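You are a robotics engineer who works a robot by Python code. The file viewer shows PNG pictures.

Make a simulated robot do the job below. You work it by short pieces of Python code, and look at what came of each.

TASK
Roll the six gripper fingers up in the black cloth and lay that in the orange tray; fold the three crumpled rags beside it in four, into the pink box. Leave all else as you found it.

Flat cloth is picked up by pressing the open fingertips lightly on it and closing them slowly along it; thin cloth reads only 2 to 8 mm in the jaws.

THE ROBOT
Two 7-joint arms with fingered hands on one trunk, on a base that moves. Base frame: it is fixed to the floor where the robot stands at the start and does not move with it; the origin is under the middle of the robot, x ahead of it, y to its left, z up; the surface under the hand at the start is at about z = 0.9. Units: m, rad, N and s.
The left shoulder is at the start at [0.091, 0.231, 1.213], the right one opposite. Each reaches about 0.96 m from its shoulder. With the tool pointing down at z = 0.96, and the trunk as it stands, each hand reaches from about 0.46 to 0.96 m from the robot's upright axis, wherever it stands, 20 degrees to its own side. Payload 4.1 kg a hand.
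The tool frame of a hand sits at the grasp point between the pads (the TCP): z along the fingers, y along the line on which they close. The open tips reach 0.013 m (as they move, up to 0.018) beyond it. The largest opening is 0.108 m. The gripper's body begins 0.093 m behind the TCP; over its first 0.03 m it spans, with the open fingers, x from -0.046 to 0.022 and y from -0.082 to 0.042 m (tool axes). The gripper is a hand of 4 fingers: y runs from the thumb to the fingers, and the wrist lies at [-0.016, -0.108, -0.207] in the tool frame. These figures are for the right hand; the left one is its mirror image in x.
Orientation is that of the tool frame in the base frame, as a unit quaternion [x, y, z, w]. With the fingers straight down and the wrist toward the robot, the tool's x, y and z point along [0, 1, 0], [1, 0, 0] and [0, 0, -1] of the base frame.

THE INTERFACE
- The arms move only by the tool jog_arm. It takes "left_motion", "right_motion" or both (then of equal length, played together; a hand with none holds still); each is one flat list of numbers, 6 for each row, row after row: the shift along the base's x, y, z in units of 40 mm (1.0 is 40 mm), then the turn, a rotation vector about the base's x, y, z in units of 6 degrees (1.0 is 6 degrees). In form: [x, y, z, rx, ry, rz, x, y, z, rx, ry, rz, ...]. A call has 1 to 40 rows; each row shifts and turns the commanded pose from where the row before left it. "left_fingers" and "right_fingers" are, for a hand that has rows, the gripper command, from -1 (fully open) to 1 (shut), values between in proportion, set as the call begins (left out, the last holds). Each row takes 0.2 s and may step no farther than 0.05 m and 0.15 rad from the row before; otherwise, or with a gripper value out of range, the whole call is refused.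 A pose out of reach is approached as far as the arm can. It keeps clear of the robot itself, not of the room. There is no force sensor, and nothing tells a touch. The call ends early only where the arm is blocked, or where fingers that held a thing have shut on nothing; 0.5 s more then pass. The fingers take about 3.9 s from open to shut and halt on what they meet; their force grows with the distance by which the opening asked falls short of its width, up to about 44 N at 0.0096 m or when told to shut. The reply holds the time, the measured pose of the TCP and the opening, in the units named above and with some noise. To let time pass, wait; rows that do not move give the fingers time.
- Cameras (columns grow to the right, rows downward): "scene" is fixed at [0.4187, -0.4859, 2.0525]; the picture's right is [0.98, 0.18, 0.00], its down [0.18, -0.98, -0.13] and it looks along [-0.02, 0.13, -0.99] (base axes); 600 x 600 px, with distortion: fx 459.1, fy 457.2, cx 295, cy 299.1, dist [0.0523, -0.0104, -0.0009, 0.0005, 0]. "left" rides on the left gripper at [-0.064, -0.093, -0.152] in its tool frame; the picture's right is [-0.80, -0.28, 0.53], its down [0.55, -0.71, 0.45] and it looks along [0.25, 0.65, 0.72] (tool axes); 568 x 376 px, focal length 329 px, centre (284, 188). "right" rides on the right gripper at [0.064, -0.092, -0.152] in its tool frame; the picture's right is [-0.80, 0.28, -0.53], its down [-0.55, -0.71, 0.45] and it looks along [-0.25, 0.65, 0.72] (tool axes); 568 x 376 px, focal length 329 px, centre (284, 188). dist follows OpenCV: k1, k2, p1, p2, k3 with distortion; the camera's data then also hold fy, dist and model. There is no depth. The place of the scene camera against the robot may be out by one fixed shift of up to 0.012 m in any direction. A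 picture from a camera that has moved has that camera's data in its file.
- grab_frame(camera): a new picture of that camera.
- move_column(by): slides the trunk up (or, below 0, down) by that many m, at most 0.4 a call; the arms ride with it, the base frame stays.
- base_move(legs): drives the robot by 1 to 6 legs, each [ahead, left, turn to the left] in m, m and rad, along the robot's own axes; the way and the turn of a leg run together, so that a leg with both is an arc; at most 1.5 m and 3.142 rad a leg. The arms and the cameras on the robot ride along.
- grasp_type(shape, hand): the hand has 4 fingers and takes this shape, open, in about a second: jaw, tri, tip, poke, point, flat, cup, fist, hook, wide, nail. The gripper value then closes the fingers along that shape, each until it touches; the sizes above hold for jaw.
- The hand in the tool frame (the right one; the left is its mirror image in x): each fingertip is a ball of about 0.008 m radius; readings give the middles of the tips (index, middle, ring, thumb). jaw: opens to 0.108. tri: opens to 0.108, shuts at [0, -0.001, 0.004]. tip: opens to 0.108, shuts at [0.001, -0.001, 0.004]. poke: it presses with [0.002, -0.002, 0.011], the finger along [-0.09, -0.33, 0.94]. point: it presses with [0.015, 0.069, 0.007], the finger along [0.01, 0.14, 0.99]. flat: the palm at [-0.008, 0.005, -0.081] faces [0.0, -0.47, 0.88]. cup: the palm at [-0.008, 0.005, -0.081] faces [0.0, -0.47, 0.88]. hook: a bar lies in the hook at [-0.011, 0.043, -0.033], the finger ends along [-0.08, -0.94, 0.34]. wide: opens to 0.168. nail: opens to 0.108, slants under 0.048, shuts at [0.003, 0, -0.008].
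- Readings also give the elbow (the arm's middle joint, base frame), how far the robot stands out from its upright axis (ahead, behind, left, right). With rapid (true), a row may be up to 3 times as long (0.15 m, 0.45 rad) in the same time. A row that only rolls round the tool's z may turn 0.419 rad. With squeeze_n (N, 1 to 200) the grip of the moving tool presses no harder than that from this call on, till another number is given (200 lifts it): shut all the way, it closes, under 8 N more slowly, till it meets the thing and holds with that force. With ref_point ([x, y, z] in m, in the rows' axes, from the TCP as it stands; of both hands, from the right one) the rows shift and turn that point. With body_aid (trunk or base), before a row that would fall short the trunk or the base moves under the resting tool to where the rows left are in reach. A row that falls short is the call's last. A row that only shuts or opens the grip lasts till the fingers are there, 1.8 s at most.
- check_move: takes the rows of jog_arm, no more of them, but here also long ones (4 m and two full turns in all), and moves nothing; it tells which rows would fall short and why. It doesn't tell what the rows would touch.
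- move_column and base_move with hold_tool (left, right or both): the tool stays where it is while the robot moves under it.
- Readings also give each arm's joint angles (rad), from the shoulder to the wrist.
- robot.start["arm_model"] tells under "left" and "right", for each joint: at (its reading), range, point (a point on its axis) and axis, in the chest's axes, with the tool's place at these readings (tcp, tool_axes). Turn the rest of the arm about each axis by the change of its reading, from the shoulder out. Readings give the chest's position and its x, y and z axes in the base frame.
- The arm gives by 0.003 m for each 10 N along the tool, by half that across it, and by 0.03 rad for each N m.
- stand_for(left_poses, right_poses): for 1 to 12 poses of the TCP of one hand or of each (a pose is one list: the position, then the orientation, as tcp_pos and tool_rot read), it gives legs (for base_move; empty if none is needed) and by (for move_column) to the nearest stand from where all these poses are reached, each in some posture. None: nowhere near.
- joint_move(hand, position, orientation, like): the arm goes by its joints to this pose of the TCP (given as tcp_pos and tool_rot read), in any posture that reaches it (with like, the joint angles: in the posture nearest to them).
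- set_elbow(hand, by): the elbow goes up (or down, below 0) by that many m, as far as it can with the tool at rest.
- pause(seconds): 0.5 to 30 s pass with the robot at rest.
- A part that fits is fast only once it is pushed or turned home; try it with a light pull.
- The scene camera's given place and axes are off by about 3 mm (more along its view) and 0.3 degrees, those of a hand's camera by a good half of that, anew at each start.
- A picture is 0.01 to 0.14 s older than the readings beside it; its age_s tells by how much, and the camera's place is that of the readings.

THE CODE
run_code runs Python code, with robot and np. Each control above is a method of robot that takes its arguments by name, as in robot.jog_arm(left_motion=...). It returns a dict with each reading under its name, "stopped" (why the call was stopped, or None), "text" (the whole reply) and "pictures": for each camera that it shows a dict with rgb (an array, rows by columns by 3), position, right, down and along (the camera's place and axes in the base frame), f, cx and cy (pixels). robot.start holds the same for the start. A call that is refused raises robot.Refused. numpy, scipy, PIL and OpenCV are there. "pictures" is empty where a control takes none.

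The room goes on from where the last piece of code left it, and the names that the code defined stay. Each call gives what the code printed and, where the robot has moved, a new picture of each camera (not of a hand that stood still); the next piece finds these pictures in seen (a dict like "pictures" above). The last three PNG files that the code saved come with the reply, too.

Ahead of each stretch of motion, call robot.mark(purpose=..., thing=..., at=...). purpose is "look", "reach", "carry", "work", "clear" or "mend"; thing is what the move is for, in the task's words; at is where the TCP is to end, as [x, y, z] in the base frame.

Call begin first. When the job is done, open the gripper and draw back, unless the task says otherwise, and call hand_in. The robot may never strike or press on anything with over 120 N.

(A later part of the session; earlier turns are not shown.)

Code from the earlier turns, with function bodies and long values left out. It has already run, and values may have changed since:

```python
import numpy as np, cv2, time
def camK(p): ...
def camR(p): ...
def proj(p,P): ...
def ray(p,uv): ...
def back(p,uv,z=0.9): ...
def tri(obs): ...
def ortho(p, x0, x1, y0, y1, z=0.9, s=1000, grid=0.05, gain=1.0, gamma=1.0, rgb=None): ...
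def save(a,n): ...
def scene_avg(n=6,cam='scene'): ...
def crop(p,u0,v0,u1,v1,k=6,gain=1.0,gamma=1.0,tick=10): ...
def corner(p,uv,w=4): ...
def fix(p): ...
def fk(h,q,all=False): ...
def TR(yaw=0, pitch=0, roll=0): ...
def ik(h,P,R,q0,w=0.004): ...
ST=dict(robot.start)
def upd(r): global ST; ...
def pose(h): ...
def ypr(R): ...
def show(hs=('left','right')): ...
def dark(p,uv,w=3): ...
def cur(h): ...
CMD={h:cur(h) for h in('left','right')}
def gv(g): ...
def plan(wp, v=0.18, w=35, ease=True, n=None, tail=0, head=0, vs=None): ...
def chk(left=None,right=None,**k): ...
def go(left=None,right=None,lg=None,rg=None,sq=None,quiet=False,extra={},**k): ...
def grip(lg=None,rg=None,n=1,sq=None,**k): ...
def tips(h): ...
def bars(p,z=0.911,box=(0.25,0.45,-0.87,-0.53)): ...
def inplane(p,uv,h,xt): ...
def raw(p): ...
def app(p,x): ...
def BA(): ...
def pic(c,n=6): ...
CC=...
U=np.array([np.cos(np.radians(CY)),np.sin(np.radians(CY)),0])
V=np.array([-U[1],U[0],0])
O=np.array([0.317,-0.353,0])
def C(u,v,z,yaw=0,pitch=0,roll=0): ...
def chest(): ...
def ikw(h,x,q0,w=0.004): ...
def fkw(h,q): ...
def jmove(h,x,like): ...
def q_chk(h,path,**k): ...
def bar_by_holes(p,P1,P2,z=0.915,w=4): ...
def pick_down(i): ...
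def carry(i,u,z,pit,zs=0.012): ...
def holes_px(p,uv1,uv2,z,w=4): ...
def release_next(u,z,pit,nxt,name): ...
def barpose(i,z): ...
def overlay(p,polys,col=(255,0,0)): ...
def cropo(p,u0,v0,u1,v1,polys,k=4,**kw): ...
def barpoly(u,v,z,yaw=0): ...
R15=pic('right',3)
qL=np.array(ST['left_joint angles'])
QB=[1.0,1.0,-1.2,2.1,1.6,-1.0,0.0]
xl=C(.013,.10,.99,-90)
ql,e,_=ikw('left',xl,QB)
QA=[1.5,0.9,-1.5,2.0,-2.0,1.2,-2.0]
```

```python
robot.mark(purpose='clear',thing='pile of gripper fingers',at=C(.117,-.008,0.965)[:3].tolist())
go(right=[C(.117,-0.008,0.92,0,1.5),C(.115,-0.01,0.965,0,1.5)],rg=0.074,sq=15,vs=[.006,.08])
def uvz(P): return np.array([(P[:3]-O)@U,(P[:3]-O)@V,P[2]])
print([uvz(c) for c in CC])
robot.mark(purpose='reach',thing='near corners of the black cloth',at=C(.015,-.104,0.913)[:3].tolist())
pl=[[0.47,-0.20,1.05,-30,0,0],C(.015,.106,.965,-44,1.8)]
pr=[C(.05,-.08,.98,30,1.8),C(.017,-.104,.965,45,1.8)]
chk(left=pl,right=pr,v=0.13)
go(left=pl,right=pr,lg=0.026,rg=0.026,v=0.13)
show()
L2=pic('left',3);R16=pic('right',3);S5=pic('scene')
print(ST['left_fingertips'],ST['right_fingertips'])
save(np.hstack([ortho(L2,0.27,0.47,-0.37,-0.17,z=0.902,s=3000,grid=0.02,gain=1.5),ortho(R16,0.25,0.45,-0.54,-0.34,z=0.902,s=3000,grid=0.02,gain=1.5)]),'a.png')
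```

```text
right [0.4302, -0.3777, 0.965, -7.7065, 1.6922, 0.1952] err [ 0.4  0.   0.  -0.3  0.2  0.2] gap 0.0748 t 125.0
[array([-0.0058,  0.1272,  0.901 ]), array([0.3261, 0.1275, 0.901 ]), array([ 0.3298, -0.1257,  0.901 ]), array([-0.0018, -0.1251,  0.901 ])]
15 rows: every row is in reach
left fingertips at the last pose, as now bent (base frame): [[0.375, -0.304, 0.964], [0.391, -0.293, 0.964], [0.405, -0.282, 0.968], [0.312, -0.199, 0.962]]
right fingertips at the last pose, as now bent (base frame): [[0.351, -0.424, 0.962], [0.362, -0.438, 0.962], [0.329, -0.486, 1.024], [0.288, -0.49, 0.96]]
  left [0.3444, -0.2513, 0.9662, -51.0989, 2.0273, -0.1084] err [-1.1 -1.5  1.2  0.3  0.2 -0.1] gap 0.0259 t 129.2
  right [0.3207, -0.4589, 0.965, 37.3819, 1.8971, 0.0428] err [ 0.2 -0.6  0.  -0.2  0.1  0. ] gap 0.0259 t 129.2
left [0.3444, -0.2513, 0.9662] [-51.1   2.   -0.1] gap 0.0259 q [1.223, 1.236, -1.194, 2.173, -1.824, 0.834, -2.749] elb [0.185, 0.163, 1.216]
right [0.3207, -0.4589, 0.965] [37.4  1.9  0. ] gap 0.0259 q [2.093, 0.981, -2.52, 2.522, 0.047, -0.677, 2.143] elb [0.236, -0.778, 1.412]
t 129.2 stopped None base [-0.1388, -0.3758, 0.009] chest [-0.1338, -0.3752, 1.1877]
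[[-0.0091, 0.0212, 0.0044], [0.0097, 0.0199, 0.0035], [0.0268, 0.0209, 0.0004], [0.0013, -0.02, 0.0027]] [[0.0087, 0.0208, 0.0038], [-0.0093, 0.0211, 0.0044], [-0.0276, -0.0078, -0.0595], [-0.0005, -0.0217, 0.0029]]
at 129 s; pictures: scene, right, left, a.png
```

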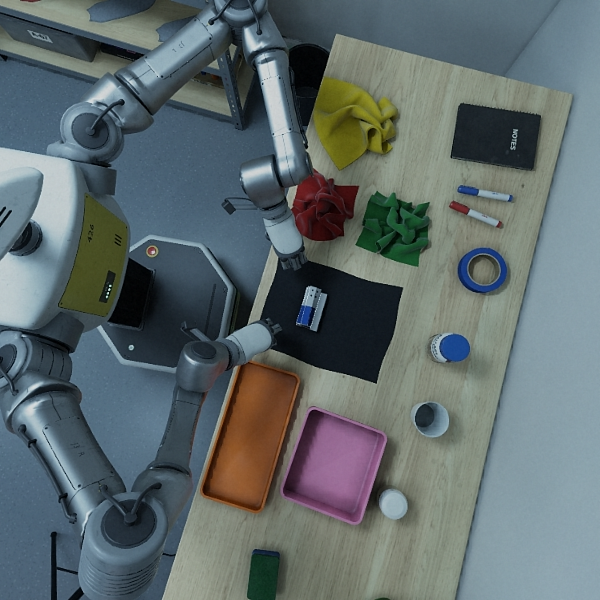

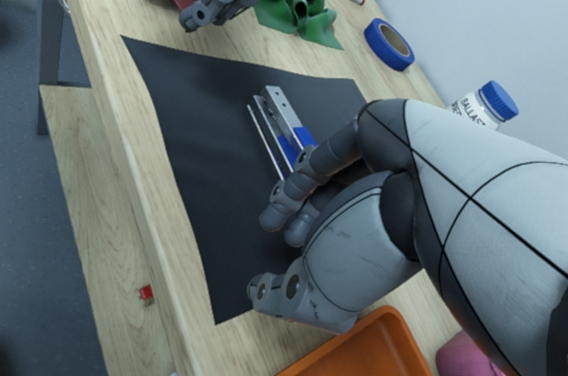

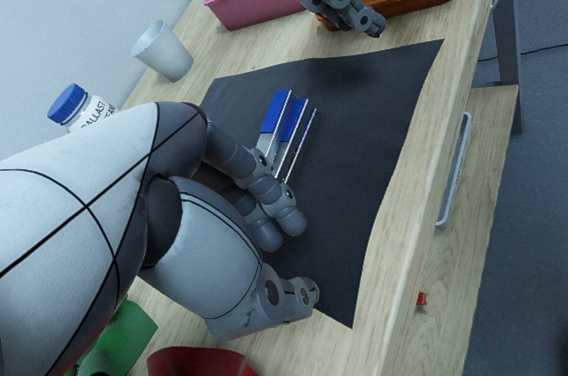

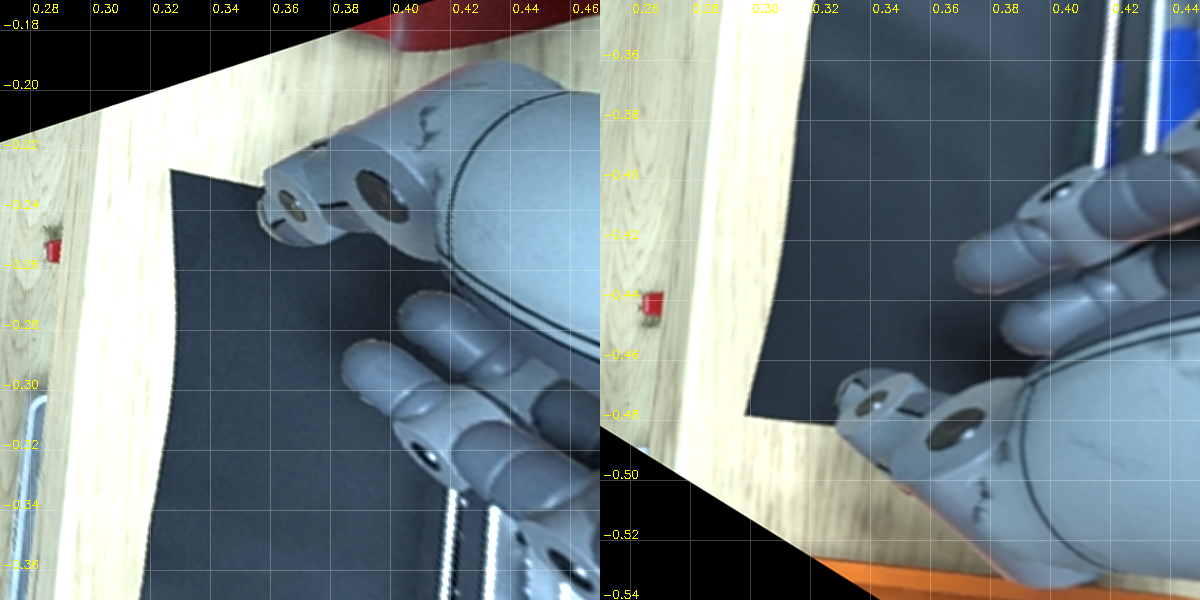

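```python
CMD['left']=cur('left');CMD['right']=cur('right')
pl=[[0.3455,-0.2497,0.925,-51,1.8,0],[0.3455,-0.2497,0.913,-51,1.8,0]]
pr=[[0.3205,-0.457,0.925,46,1.8,0],[0.3205,-0.457,0.913,46,1.8,0]]
chk(left=pl,right=pr,vs=[.07,.03])
go(left=pl,right=pr,vs=[.07,.03])
print(tips('left'),tips('right')); show()
```

```text
6 rows: every row is in reach
left fingertips at the last pose, as now bent (base frame): [[0.351, -0.271, 0.91], [0.366, -0.259, 0.91], [0.379, -0.249, 0.914], [0.333, -0.232, 0.91]]
right fingertips at the last pose, as now bent (base frame): [[0.329, -0.435, 0.91], [0.342, -0.447, 0.909], [0.333, -0.482, 0.972], [0.306, -0.473, 0.909]]
  left [0.3456, -0.249, 0.9141, -51.2111, 1.6338, 0.1539] err [ 0.1  0.7  1.1 -0.2 -0.2  0.2] gap 0.0259 t 130.8
  right [0.3205, -0.4569, 0.9142, 45.9454, 1.7222, 0.326] err [ 0.   0.1  1.2 -0.1 -0.1  0.3] gap 0.0262 t 130.8
[[ 0.3519 -0.2713  0.9103]
 [ 0.3657 -0.2585  0.9112]
 [ 0.3796 -0.2485  0.9144]
 [ 0.3341 -0.2327  0.9108]] [[ 0.3288 -0.4358  0.9111]
 [ 0.3419 -0.4481  0.9104]
 [ 0.3339 -0.4832  0.9733]
 [ 0.3058 -0.4728  0.9106]]
left [0.3456, -0.249, 0.9141] [-51.2   1.6   0.2] gap 0.0259 q [1.138, 1.194, -1.232, 2.147, -1.946, 0.792, -2.737] elb [0.188, 0.161, 1.186]
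right [0.3205, -0.4569, 0.9142] [45.9  1.7  0.3] gap 0.0262 q [1.918, 0.96, -2.487, 2.416, -0.124, -0.606, 2.084] elb [0.261, -0.787, 1.361]
t 130.8 stopped None base [-0.1388, -0.3758, 0.009] chest [-0.1342, -0.3754, 1.1878]
at 131 s; pictures: scene, right, left
```

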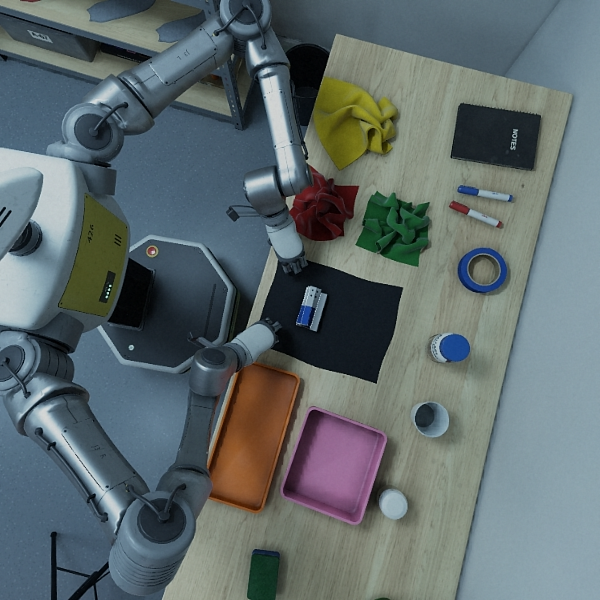

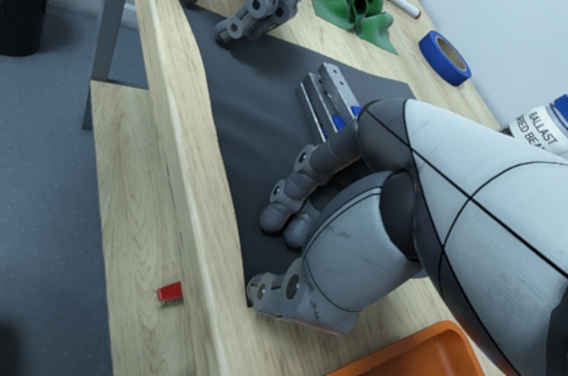

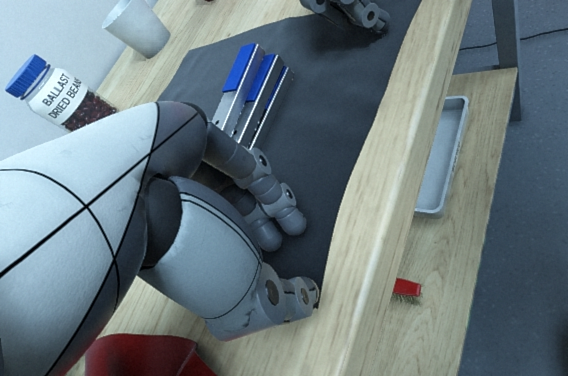

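```python
def fwd(x,d,dz=0,dp=0):
    x=np.array(x,float).copy(); a=np.radians(x[3]); x[0]+=d*np.cos(a); x[1]+=d*np.sin(a); x[2]+=dz; x[4]+=dp; return x
robot.mark(purpose='work',thing='black cloth: turn the near edge over the gripper fingers',at=C(.13,-.09,0.93)[:3].tolist())
go(left=[fwd(CMD['left'],0.011,0,0.6)],right=[fwd(CMD['right'],0.011,0,0.6)],lg=0,rg=0,sq=15,n=5,ease=False,tail=2)
print(ST['left_fingertips'],ST['right_fingertips'])
L2=pic('left',3);R16=pic('right',3)
def both(L,R,gain=1.8,k=3,gamma=0.85): return np.hstack([crop(L,190,150,420,376,k=k,tick=20,gain=gain,gamma=gamma),crop(R,150,150,380,376,k=k,tick=20,gain=gain,gamma=gamma)])
save(both(L2,R16),'a.png')
```

```text
left [0.352, -0.2579, 0.9143, -51.2155, 2.0722, 0.3641] err [-0.4  0.3  1.3 -0.2 -0.3  0.4] gap 0.0 t 132.6
  right [0.3283, -0.4491, 0.9142, 46.052, 2.3832, 0.2201] err [ 0.2 -0.   1.2  0.1 -0.   0.2] gap 0.0 t 132.6
[[-0.009, 0.0007, 0.0039], [0.0092, -0.0004, 0.0036], [0.0279, -0.0006, 0.0001], [-0.0006, -0.0055, 0.0044]] [[0.0103, 0.0033, 0.0046], [-0.0096, 0.0032, 0.0043], [-0.0264, -0.0077, -0.062], [0.0013, -0.0083, 0.0031]]
at 133 s; pictures: scene, right, left, a.png
```

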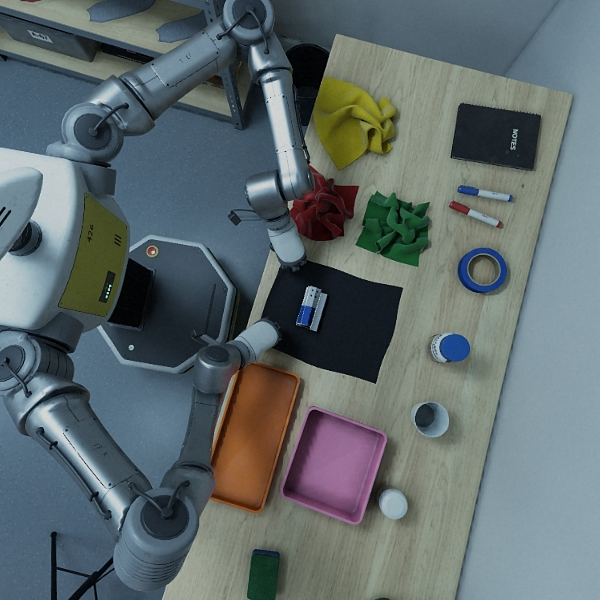

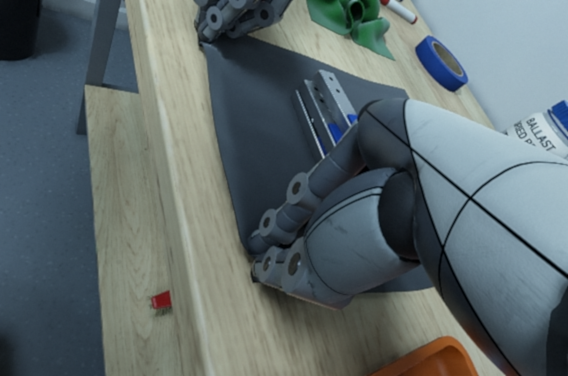

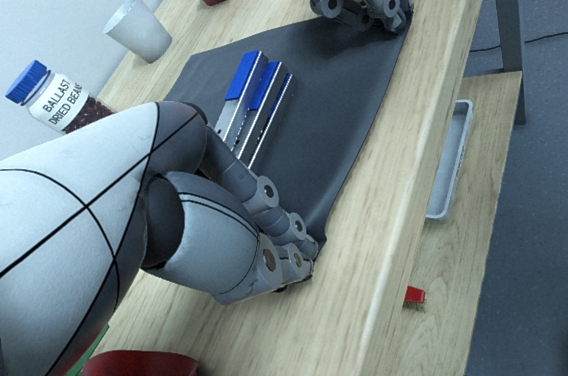

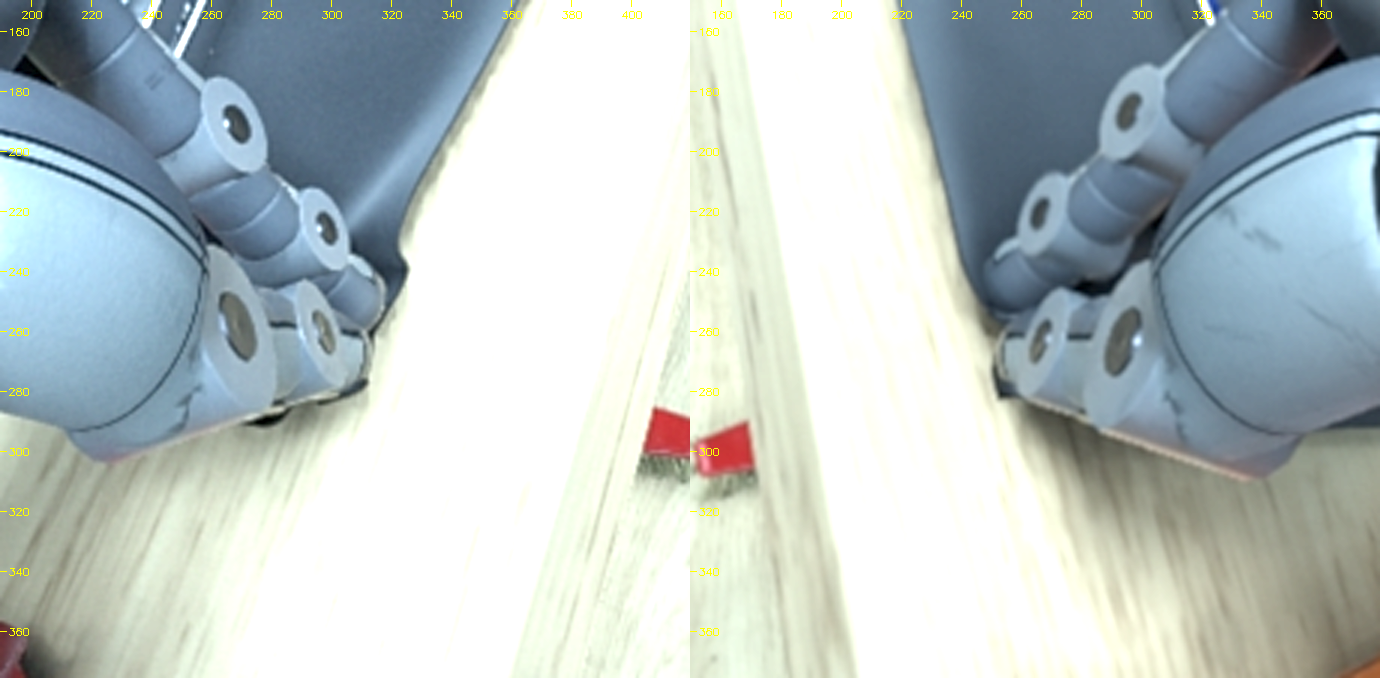

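```python
print(uvz(CMD['left']),uvz(CMD['right']))
go(left=[C(.026,.099,.942,-43,2)],right=[C(.026,-.094,.942,52,2)],v=0.05)
print(ST['left_fingertips'],ST['right_fingertips'])
L2=pic('left',3);R16=pic('right',3)
save(both(L2,R16),'a.png')
```

```text
[0.0229 0.0985 0.913 ] [ 0.0234 -0.0939  0.913 ]
  left [0.3558, -0.2576, 0.9424, -50.7425, 2.1423, 0.209] err [ 0.3  0.6  0.4 -0.3  0.1  0.2] gap 0.0 t 134.5
  right [0.3306, -0.4499, 0.9418, 44.9251, 1.6585, 0.1917] err [-0.1 -0.3 -0.2  0.3 -0.3  0.2] gap 0.0 t 134.5
[[-0.0086, 0.0062, 0.0062], [0.01, -0.0007, 0.0025], [0.0271, 0.0033, 0.0001], [-0.0014, -0.0034, 0.0031]] [[0.0103, 0.0033, 0.0046], [-0.0092, 0.0031, 0.0038], [-0.0265, -0.0044, -0.0705], [0.0013, -0.0085, 0.003]]
at 135 s; pictures: scene, right, left, a.png
```

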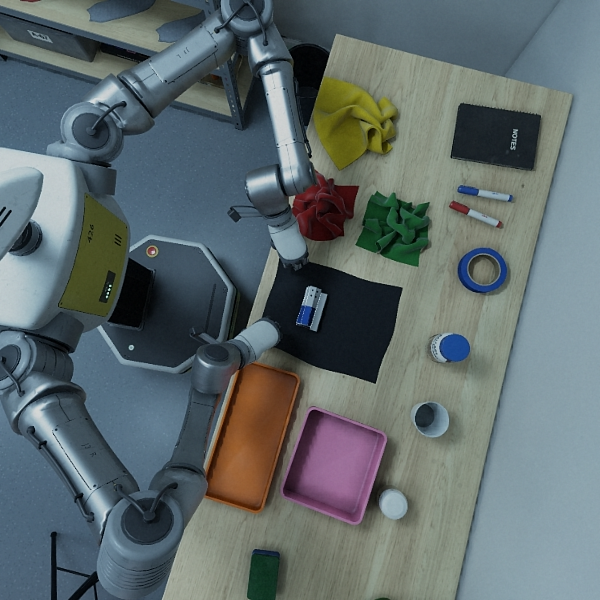

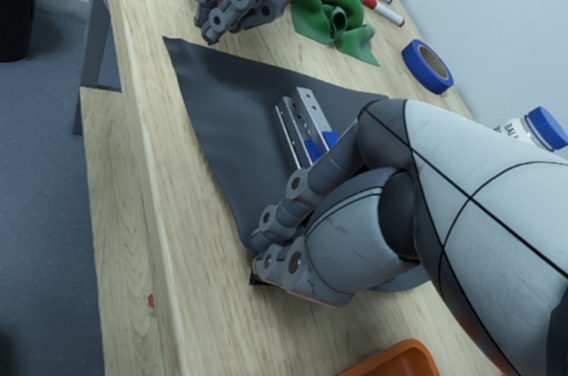

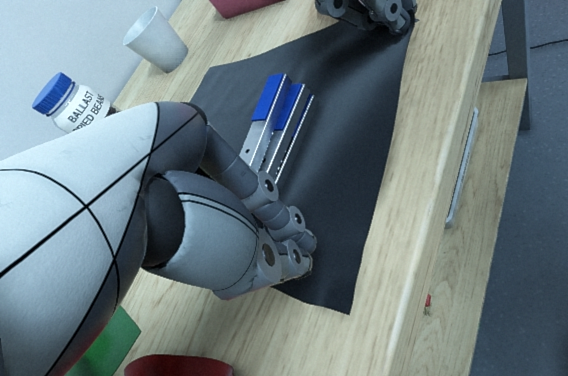

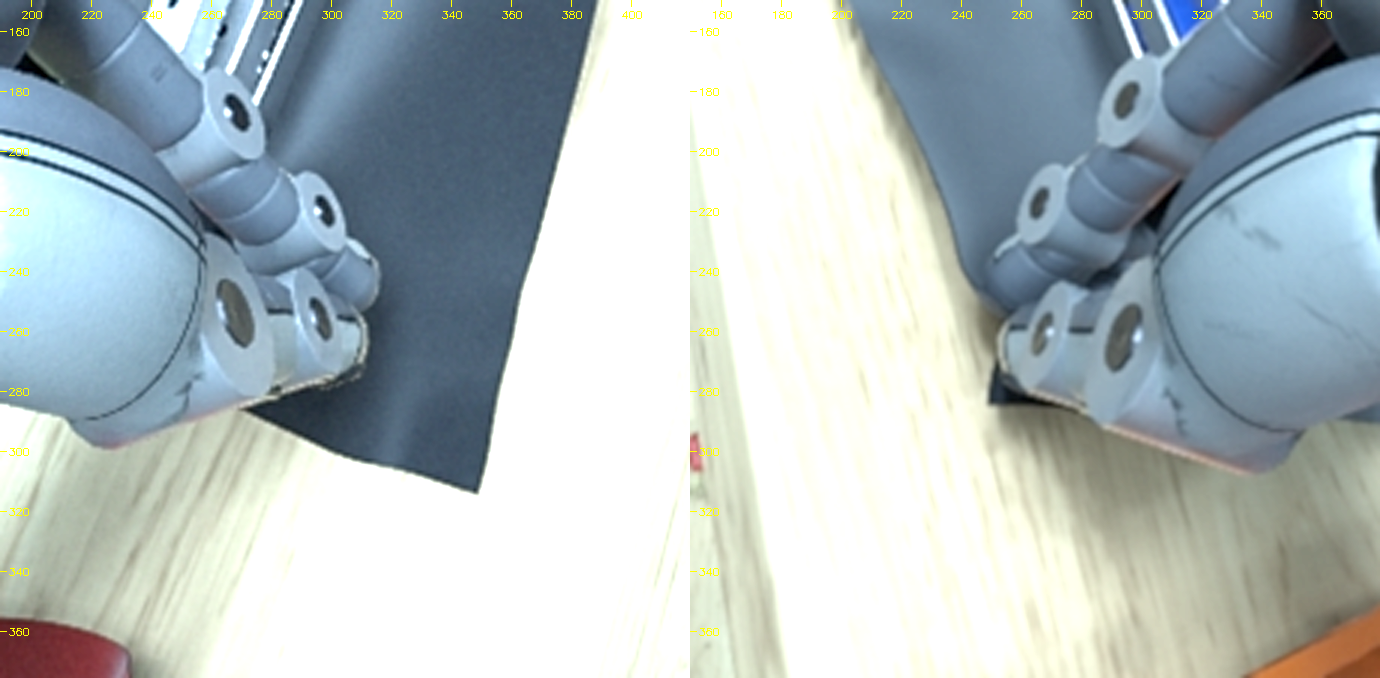

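```python
cl=back(L2,[corner(L2,(348,313))],0.902)[0]; print(cl)
robot.mark(purpose='mend',thing='near left corner of the black cloth',at=[0.345,-0.25,0.913])
go(left=[[0.342,-0.246,0.955,-50,1.8,0]],v=0.06)
upd(robot.grasp_type(shape='tri',hand='left'))
d=np.array([np.cos(np.radians(-50)),np.sin(np.radians(-50))]); t=cl[:2]+d*(0.011+0.024)
go(left=[[t[0],t[1],0.945,-50,1.8,0]],lg=0.032,n=11)
print(ST['left_fingertips'])
go(left=[[t[0],t[1],0.9128,-50,1.8,0]],v=0.05)
print(tips('left'))
L2=pic('left',3);R16=pic('right',3)
save(both(L2,R16),'a.png')
```

```text
[ 0.3307 -0.2384  0.902 ]
  left [0.3416, -0.2458, 0.9548, -50.235, 1.7132, 0.3556] err [-0.4  0.2 -0.2 -0.2 -0.1  0.4] gap 0.0 t 135.5
  left [0.3533, -0.2642, 0.9451, -50.235, 1.7132, 0.3556] err [ 0.1  1.   0.1 -0.2 -0.1  0.4] gap 0.0308 t 139.1
[[-0.0086, 0.0245, 0.0045], [0.0091, 0.0242, 0.0036], [0.027, -0.0072, -0.0595], [0.0014, -0.024, 0.0031]]
  left [0.3528, -0.2644, 0.9141, -50.2352, 1.6054, 0.3946] err [-0.4  0.8  1.3 -0.2 -0.2  0.4] gap 0.0313 t 140.6
[[ 0.362  -0.2888  0.9102]
 [ 0.3754 -0.2772  0.9112]
 [ 0.3676 -0.2406  0.9736]
 [ 0.3386 -0.2451  0.9103]]
at 141 s; pictures: scene, left, a.png
```

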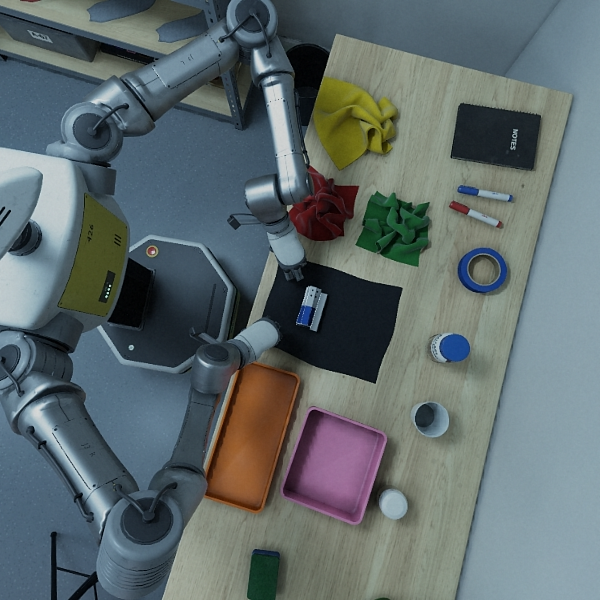

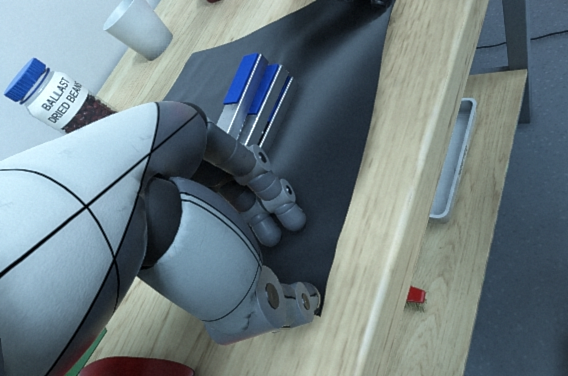

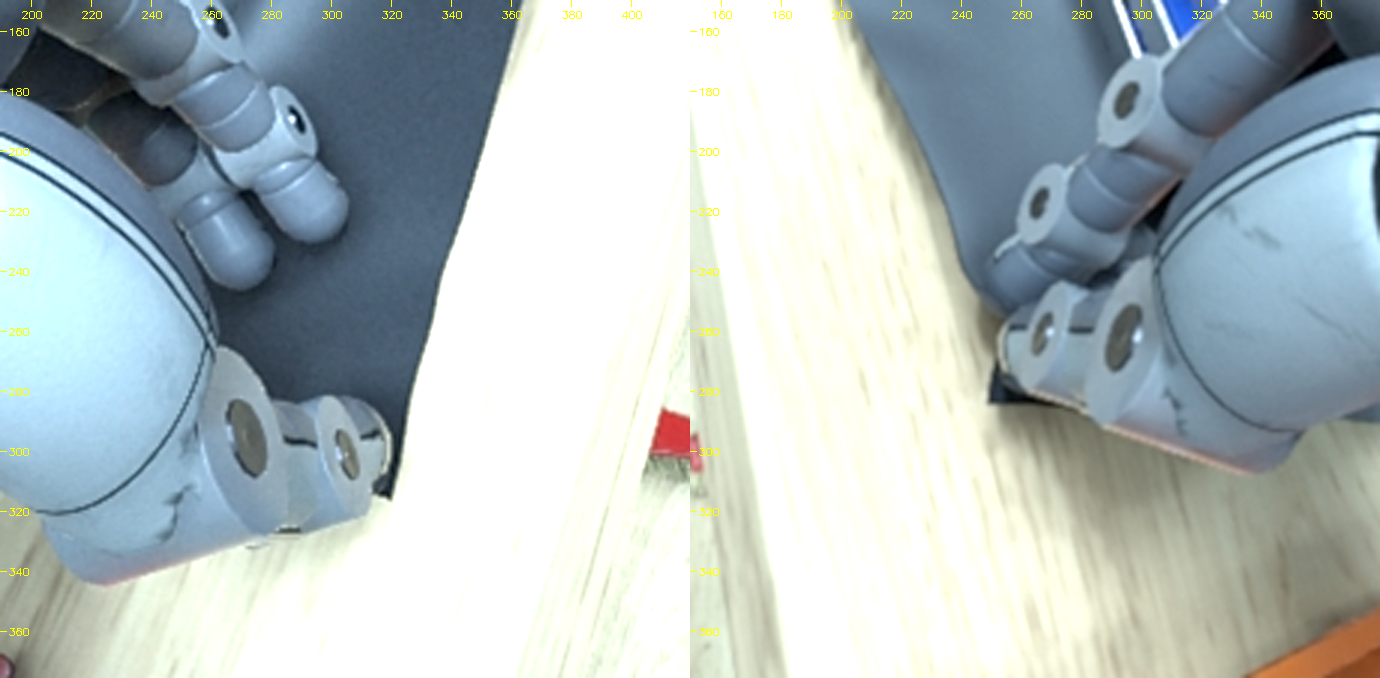

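```python
go(left=[fwd(CMD['left'],0.014,0,0.6)],lg=0,sq=15,n=6,ease=False,tail=2)
print(ST['left_fingertips'],uvz(CMD['left']))
L3=pic('left',3)
robot.mark(purpose='work',thing='black cloth: turn the near edge over the gripper fingers',at=C(.13,.085,0.93)[:3].tolist())
go(left=[C(.036,.088,.942,-42,2)],v=0.05)
print(ST['left_fingertips'])
L2=pic('left',3);R16=pic('right',3)
save(np.hstack([crop(L,190,150,420,376,k=3,tick=20,gain=1.8) for L in(L3,L2)]),'a.png')
```

```text
left [0.3618, -0.2752, 0.9147, -50.2338, 2.5066, 0.1905] err [-0.4  0.7  1.9 -0.2  0.1  0.2] gap 0.0 t 142.7
[[-0.0104, 0.0021, 0.0035], [0.0087, 0.0007, 0.0049], [0.027, -0.0072, -0.0595], [-0.0006, -0.0071, 0.0046]] [0.0349 0.0822 0.9128]
  left [0.3635, -0.27, 0.9419, -49.7588, 1.8109, -0.0533] err [-0.5  0.4 -0.1 -0.4 -0.2 -0.1] gap 0.0 t 144.1
[[-0.0112, 0.0068, 0.0051], [0.0102, -0.0031, -0.0001], [0.0268, -0.0073, -0.0645], [-0.0017, -0.0009, 0.0017]]
at 144 s; pictures: scene, left, a.png
```

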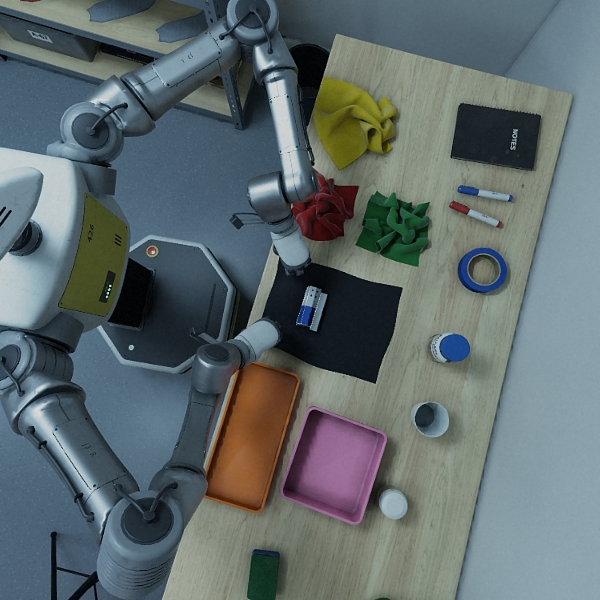

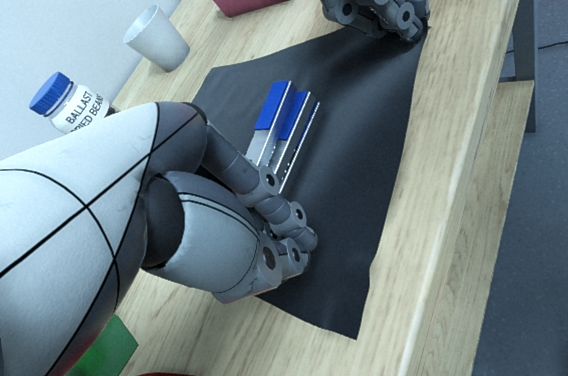

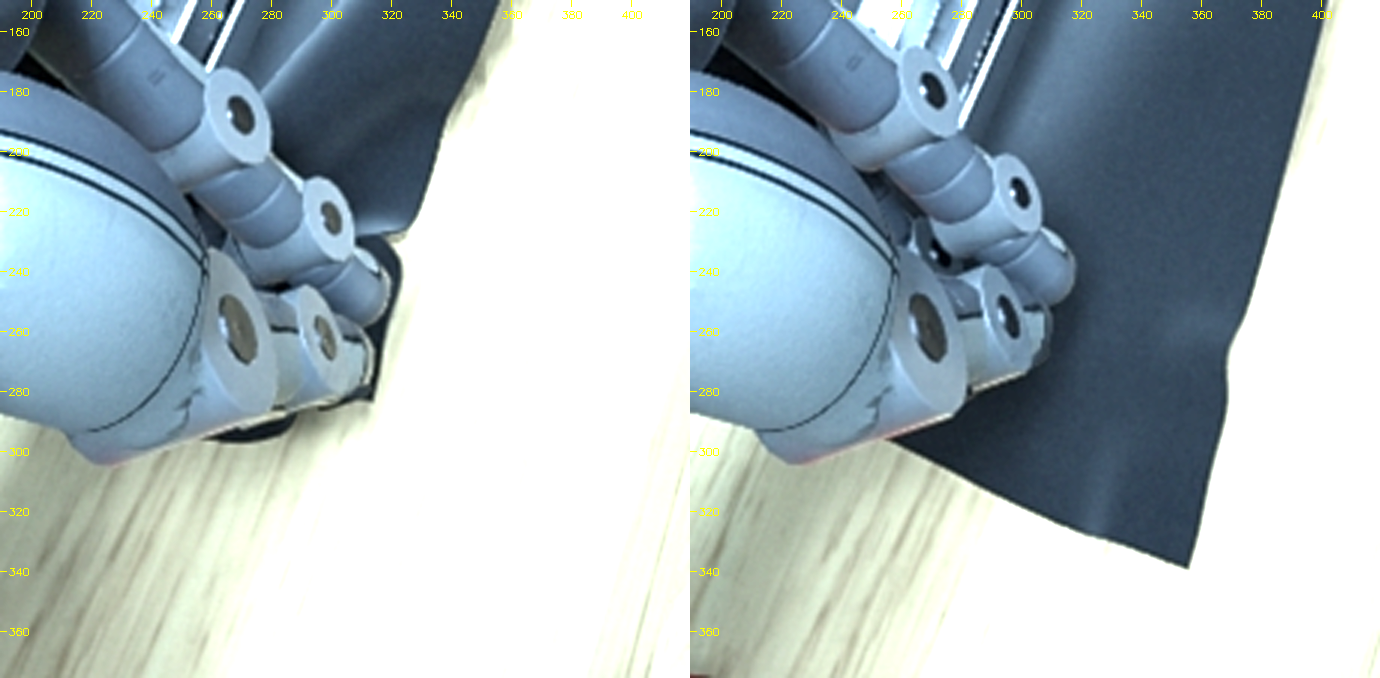

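```python
t0=time.time()
cl=back(L2,[corner(L2,(355,338))],0.902)[0]; print(cl)
robot.mark(purpose='mend',thing='near left corner of the black cloth',at=[0.35,-0.26,0.912])
d=np.array([np.cos(np.radians(-52)),np.sin(np.radians(-52))]); t=cl[:2]+d*(0.011+0.026)
go(left=[[t[0],t[1],0.935,-52,1.0,0]],lg=0.036,n=6)
print(ST['left_fingertips'])
go(left=[[t[0],t[1],0.911,-52,1.0,0]],v=0.05)
print(tips('left'),ST['left_fingertips'])
print(time.time()-t0)
```

```text
[ 0.3305 -0.2394  0.902 ]
  left [0.3531, -0.2678, 0.9353, -51.9362, 0.9454, 0.2802] err [-0.2  0.8  0.3  0.1 -0.1  0.3] gap 0.0375 t 145.9
[[-0.009, 0.0254, 0.0036], [0.0093, 0.0259, 0.0035], [0.0271, -0.0069, -0.0606], [0.002, -0.026, 0.0032]]
  left [0.353, -0.2679, 0.9134, -52.5526, 0.8351, 0.322] err [-0.3  0.7  2.4 -0.6 -0.2  0.3] gap 0.0381 t 147.2
[[ 0.3613 -0.2936  0.9101]
 [ 0.3762 -0.2828  0.9103]
 [ 0.3695 -0.2454  0.974 ]
 [ 0.3388 -0.2461  0.9098]] [[-0.009, 0.0254, 0.0036], [0.0093, 0.0259, 0.0035], [0.0271, -0.0069, -0.0606], [0.002, -0.026, 0.0032]]
18.57224178314209
at 147 s; pictures: scene, left
```

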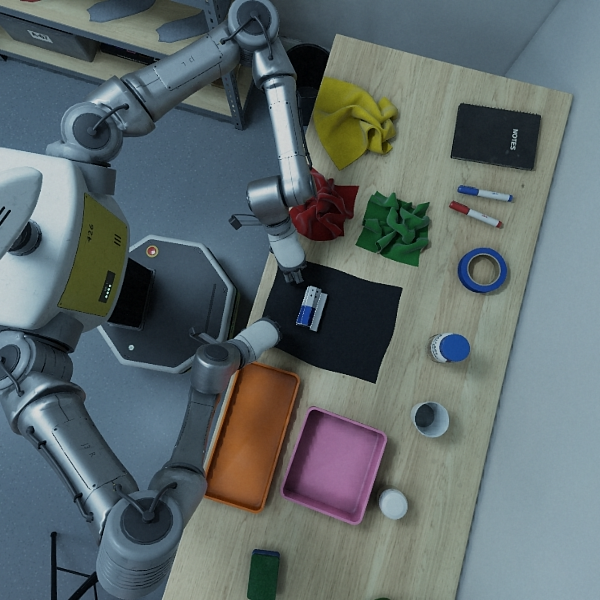

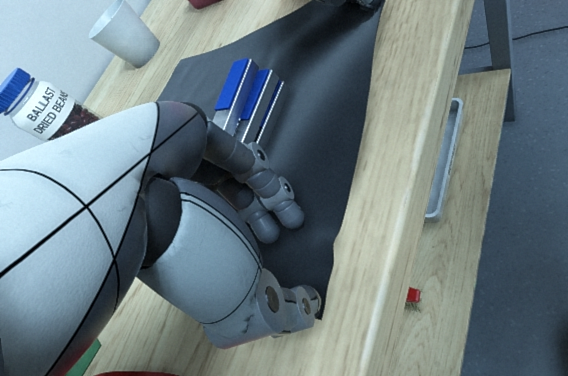

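```python
go(left=[fwd(CMD['left'],0.007,0,-0.5)],lg=0.018,sq=20,n=4,ease=False)
print(tips('left'),ST['left_fingertips'])
L2=pic('left',3);R16=pic('right',3)
save(np.hstack([crop(L2,220,170,380,330,k=5,tick=20,gain=1.8),crop(R16,140,0,300,160,k=5,tick=20,gain=1.8)]),'a.png')
```

```text
left [0.3574, -0.2733, 0.9119, -52.5501, 0.2171, -0.0736] err [-0.2  0.8  0.9 -0.6 -0.3 -0.1] gap 0.0119 t 148.7
[[ 0.3571 -0.2858  0.9088]
 [ 0.3717 -0.2749  0.9095]
 [ 0.3762 -0.2529  0.9822]
 [ 0.3529 -0.2704  0.9124]] [[-0.0078, 0.0097, 0.0031], [0.0104, 0.01, 0.0024], [0.0273, -0.0045, -0.0704], [-0.0018, -0.005, -0.0005]]
at 149 s; pictures: scene, left, a.png
```

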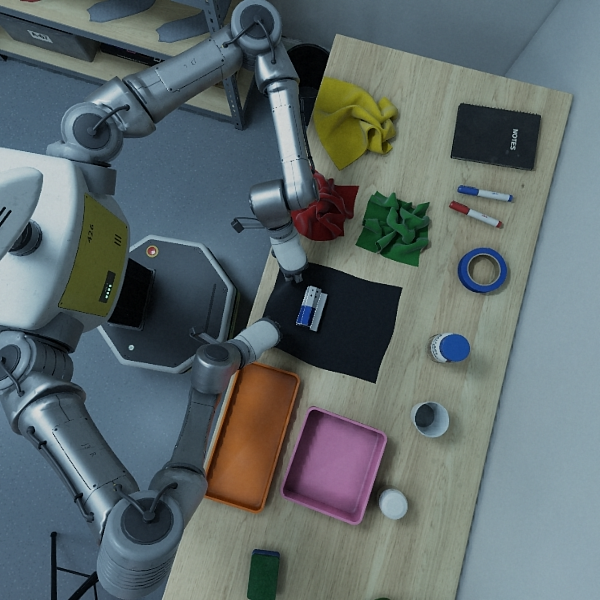

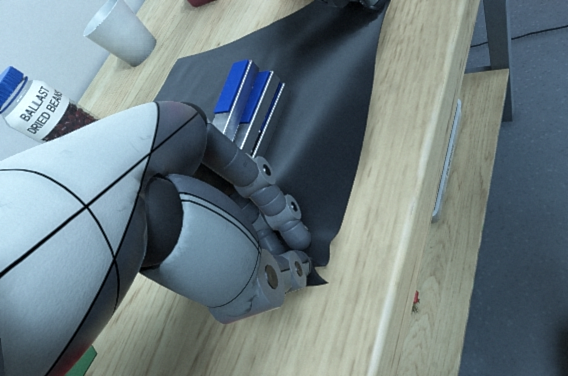

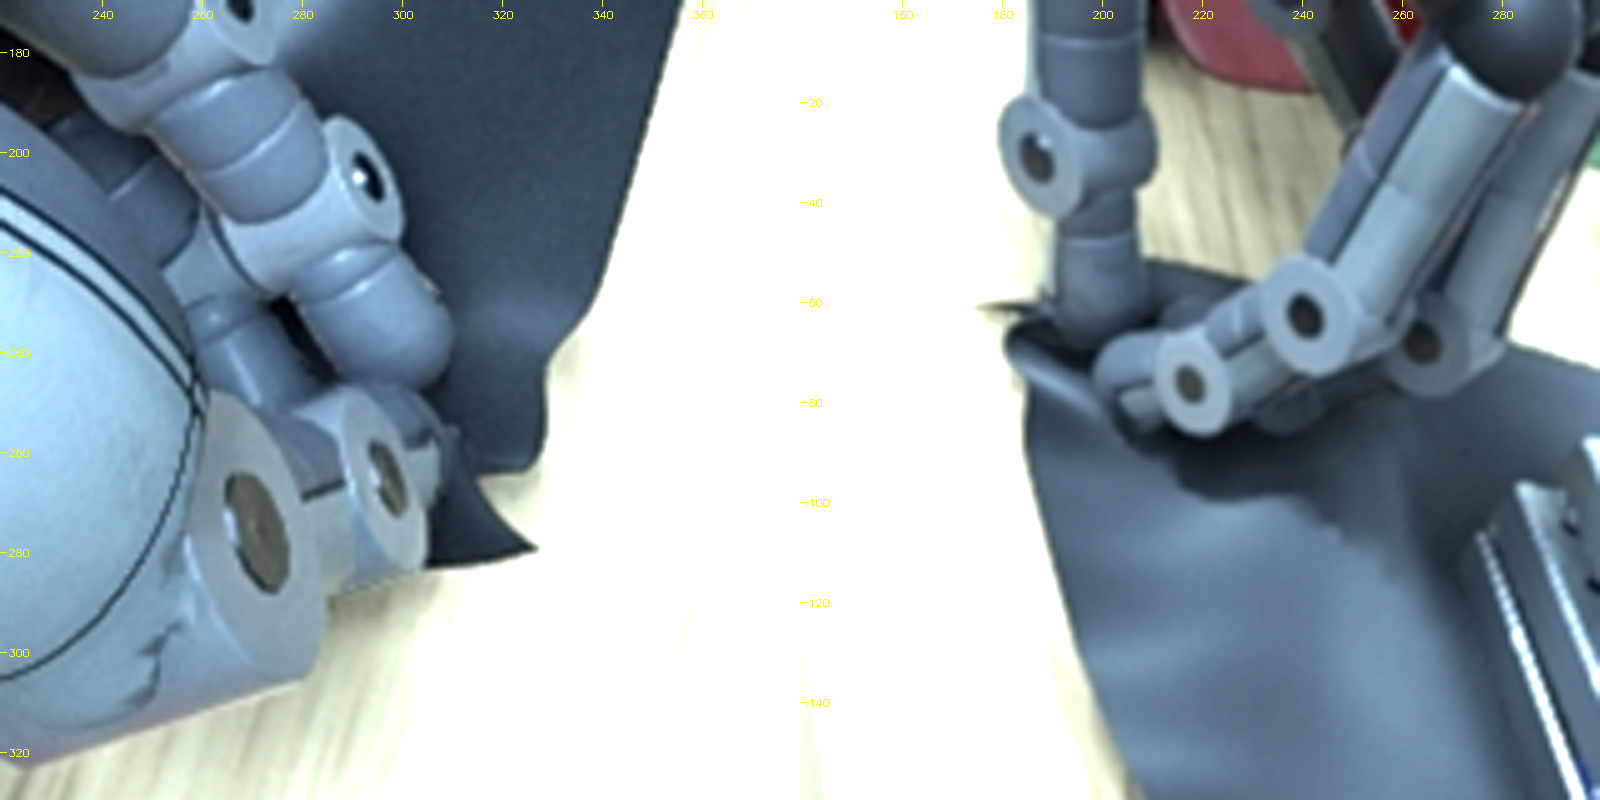

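```python
grip(lg=0,sq=15)
print(ST['left_fingertips'],uvz(CMD['left']))
L3=pic('left',2);R17=pic('right',2)
go(left=[C(.032,.084,.935,-44,1)],v=0.05)
print(ST['left_fingertips'])
L2=pic('left',2);R16=pic('right',2)
save(np.vstack([np.hstack([crop(L,220,170,380,330,k=4,tick=20,gain=1.8),crop(R,140,0,300,160,k=4,tick=20,gain=1.8)]) for L,R in((L3,R17),(L2,R16))]),'a.png')
```

```text
grip left [0.3572, -0.2732, 0.9121, -52.5501, 0.2171, -0.0736] gap 0.0054 t 150.0 
[[-0.0092, 0.0081, 0.003], [0.01, 0.0043, 0.0], [0.0273, -0.0049, -0.0694], [-0.0028, -0.0015, -0.0004]] [0.0301 0.0835 0.911 ]
STOPPED stopped in row 4 (left hand): the held thing left the tool; the commanded pose is now the measured one
  left [0.359, -0.2733, 0.9356, -51.4636, 0.8706, 0.0598] err [-0.6  0.5  0.6 -0.1 -0.1  0.1] gap 0.0 t 151.5
[[-0.0105, 0.0064, 0.0036], [0.0093, 0.0042, 0.0036], [0.0263, -0.0071, -0.0586], [-0.0027, -0.0051, 0.0024]]
at 152 s; pictures: scene, left, a.png
```

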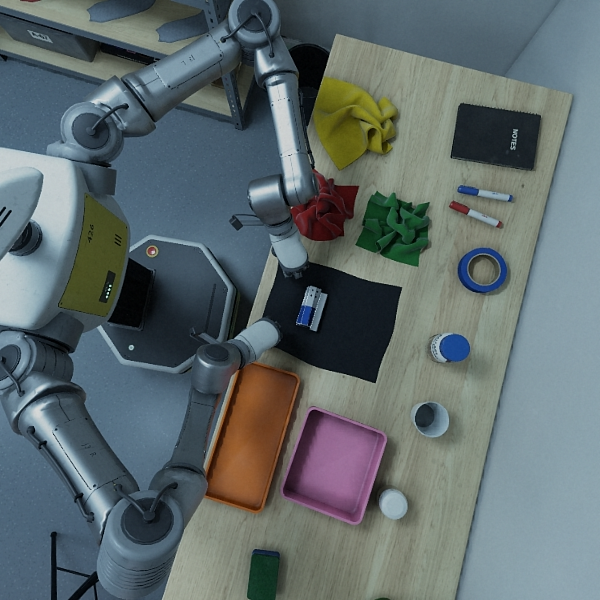

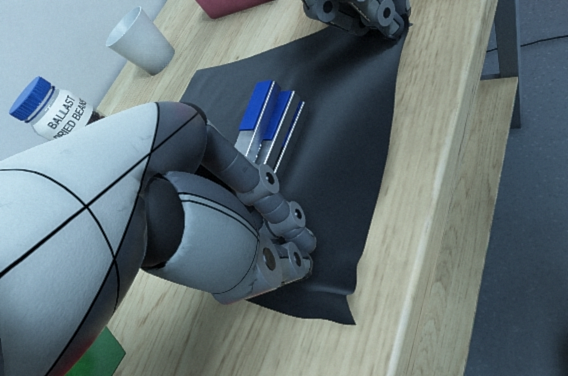

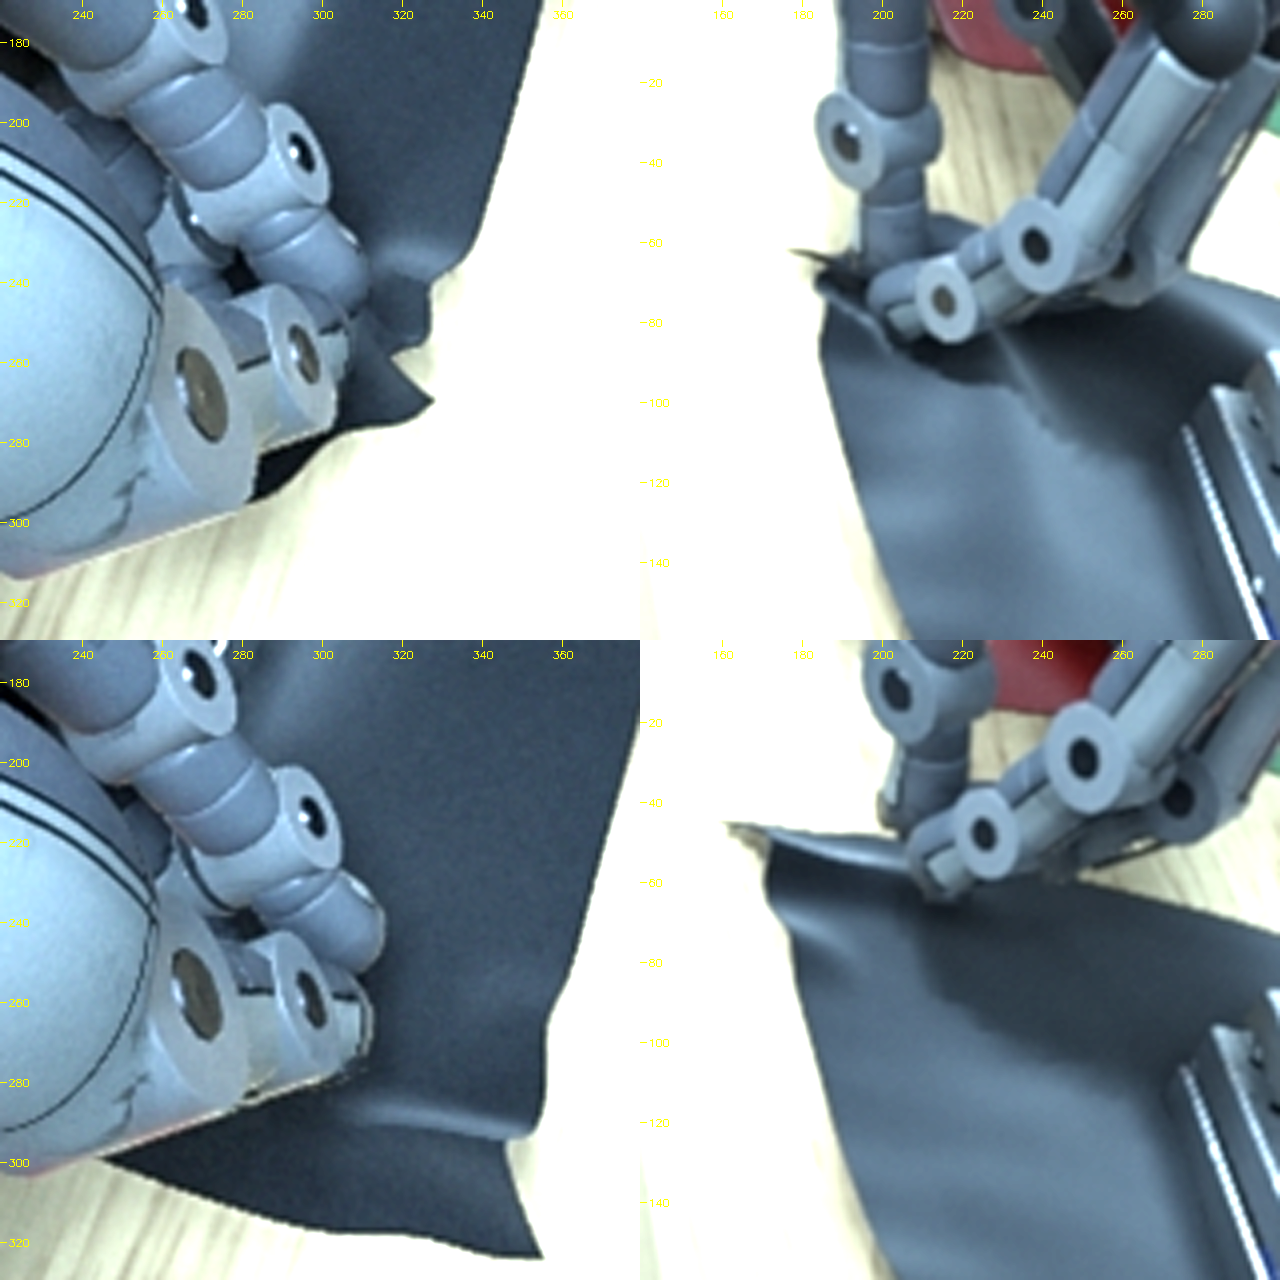

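```python
L2=pic('left',6);R16=pic('right',6);S5=pic('scene',8)
save(np.hstack([ortho(p,0.29,0.45,-0.36,-0.2,z=0.904,s=3000,grid=0.02,gain=2.2,gamma=0.8) for p in(L2,R16,S5)]),'a.png')
for a,b in [((355,324),(161,46)),((349,293),(171,48)),((354,287),(170,60))]:
    print(tri([(L2,a),(R16,b)]))
show()
```

```text
(array([ 0.3284, -0.2489,  0.8995]), [2.230799897342677, 1.4637753740784032])
(array([ 0.3298, -0.263 ,  0.9114]), [1.5634380223749846, 1.0530528668479129])
(array([ 0.3306, -0.2679,  0.9036]), [0.4927830572924315, 0.33091977929153005])
left [0.359, -0.2733, 0.9356] [-51.5   0.9   0.1] gap 0.0 q [1.208, 1.127, -1.225, 2.103, -1.897, 0.85, -2.726] elb [0.212, 0.141, 1.194]
right [0.3308, -0.4498, 0.942] [44.9  1.7  0.2] gap 0.0 q [2.005, 0.965, -2.482, 2.426, -0.035, -0.569, 2.077] elb [0.251, -0.78, 1.388]
t 151.5 stopped stopped in row 4 (left hand): the held thing left the tool; the commanded pose is now the measured one base [-0.1388, -0.3758, 0.009] chest [-0.1335, -0.3753, 1.1885]
at 152 s; pictures: a.png
```

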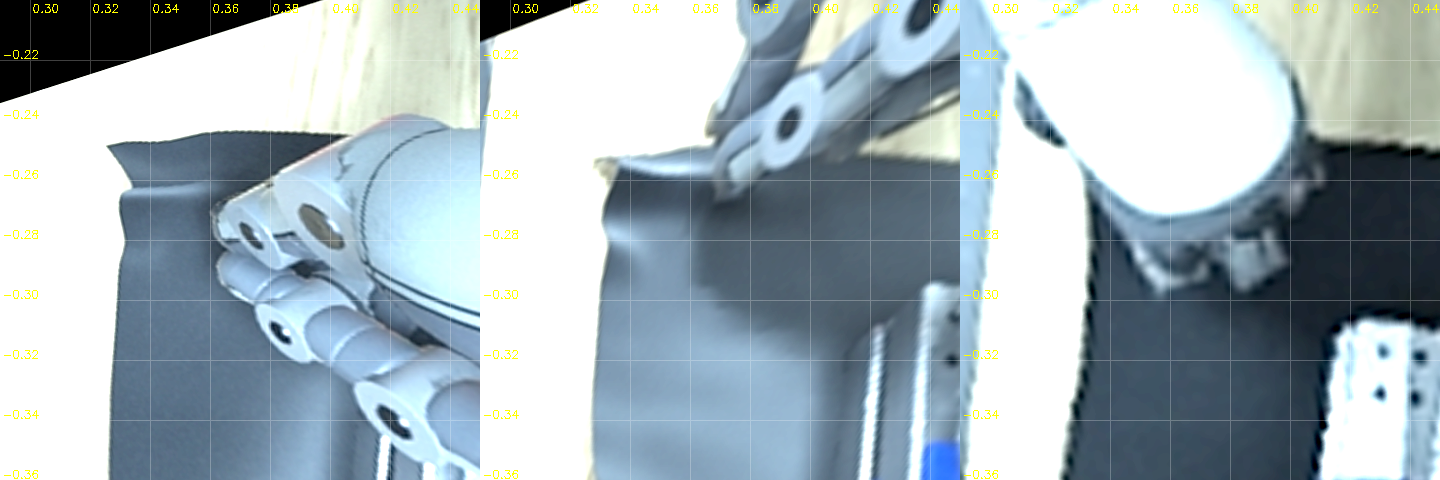

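```python
CMD['left']=cur('left')
def pinch_pose(thumb,yaw,gap,z,pit=1.2):
    d=np.array([np.cos(np.radians(yaw)),np.sin(np.radians(yaw))]); t=np.array(thumb[:2])+d*(gap/2+0.008)
    return np.array([t[0],t[1],z,yaw,pit,0])
for yw in(-60,-66,-72,-80):
    a=pinch_pose((0.339,-0.2515),yw,0.05,0.935); b=a.copy(); b[2]=0.9125
    print(yw,q_chk('left',[a,b,fwd(b,0.018)],w=20,v=0.05))
```

```text
-60 (8, 'every row is in reach')
-66 (9, 'every row is in reach')
-72 (11, 'every row is in reach')
-80 (13, 'every row is in reach')
at 152 s; pictures: scene
```

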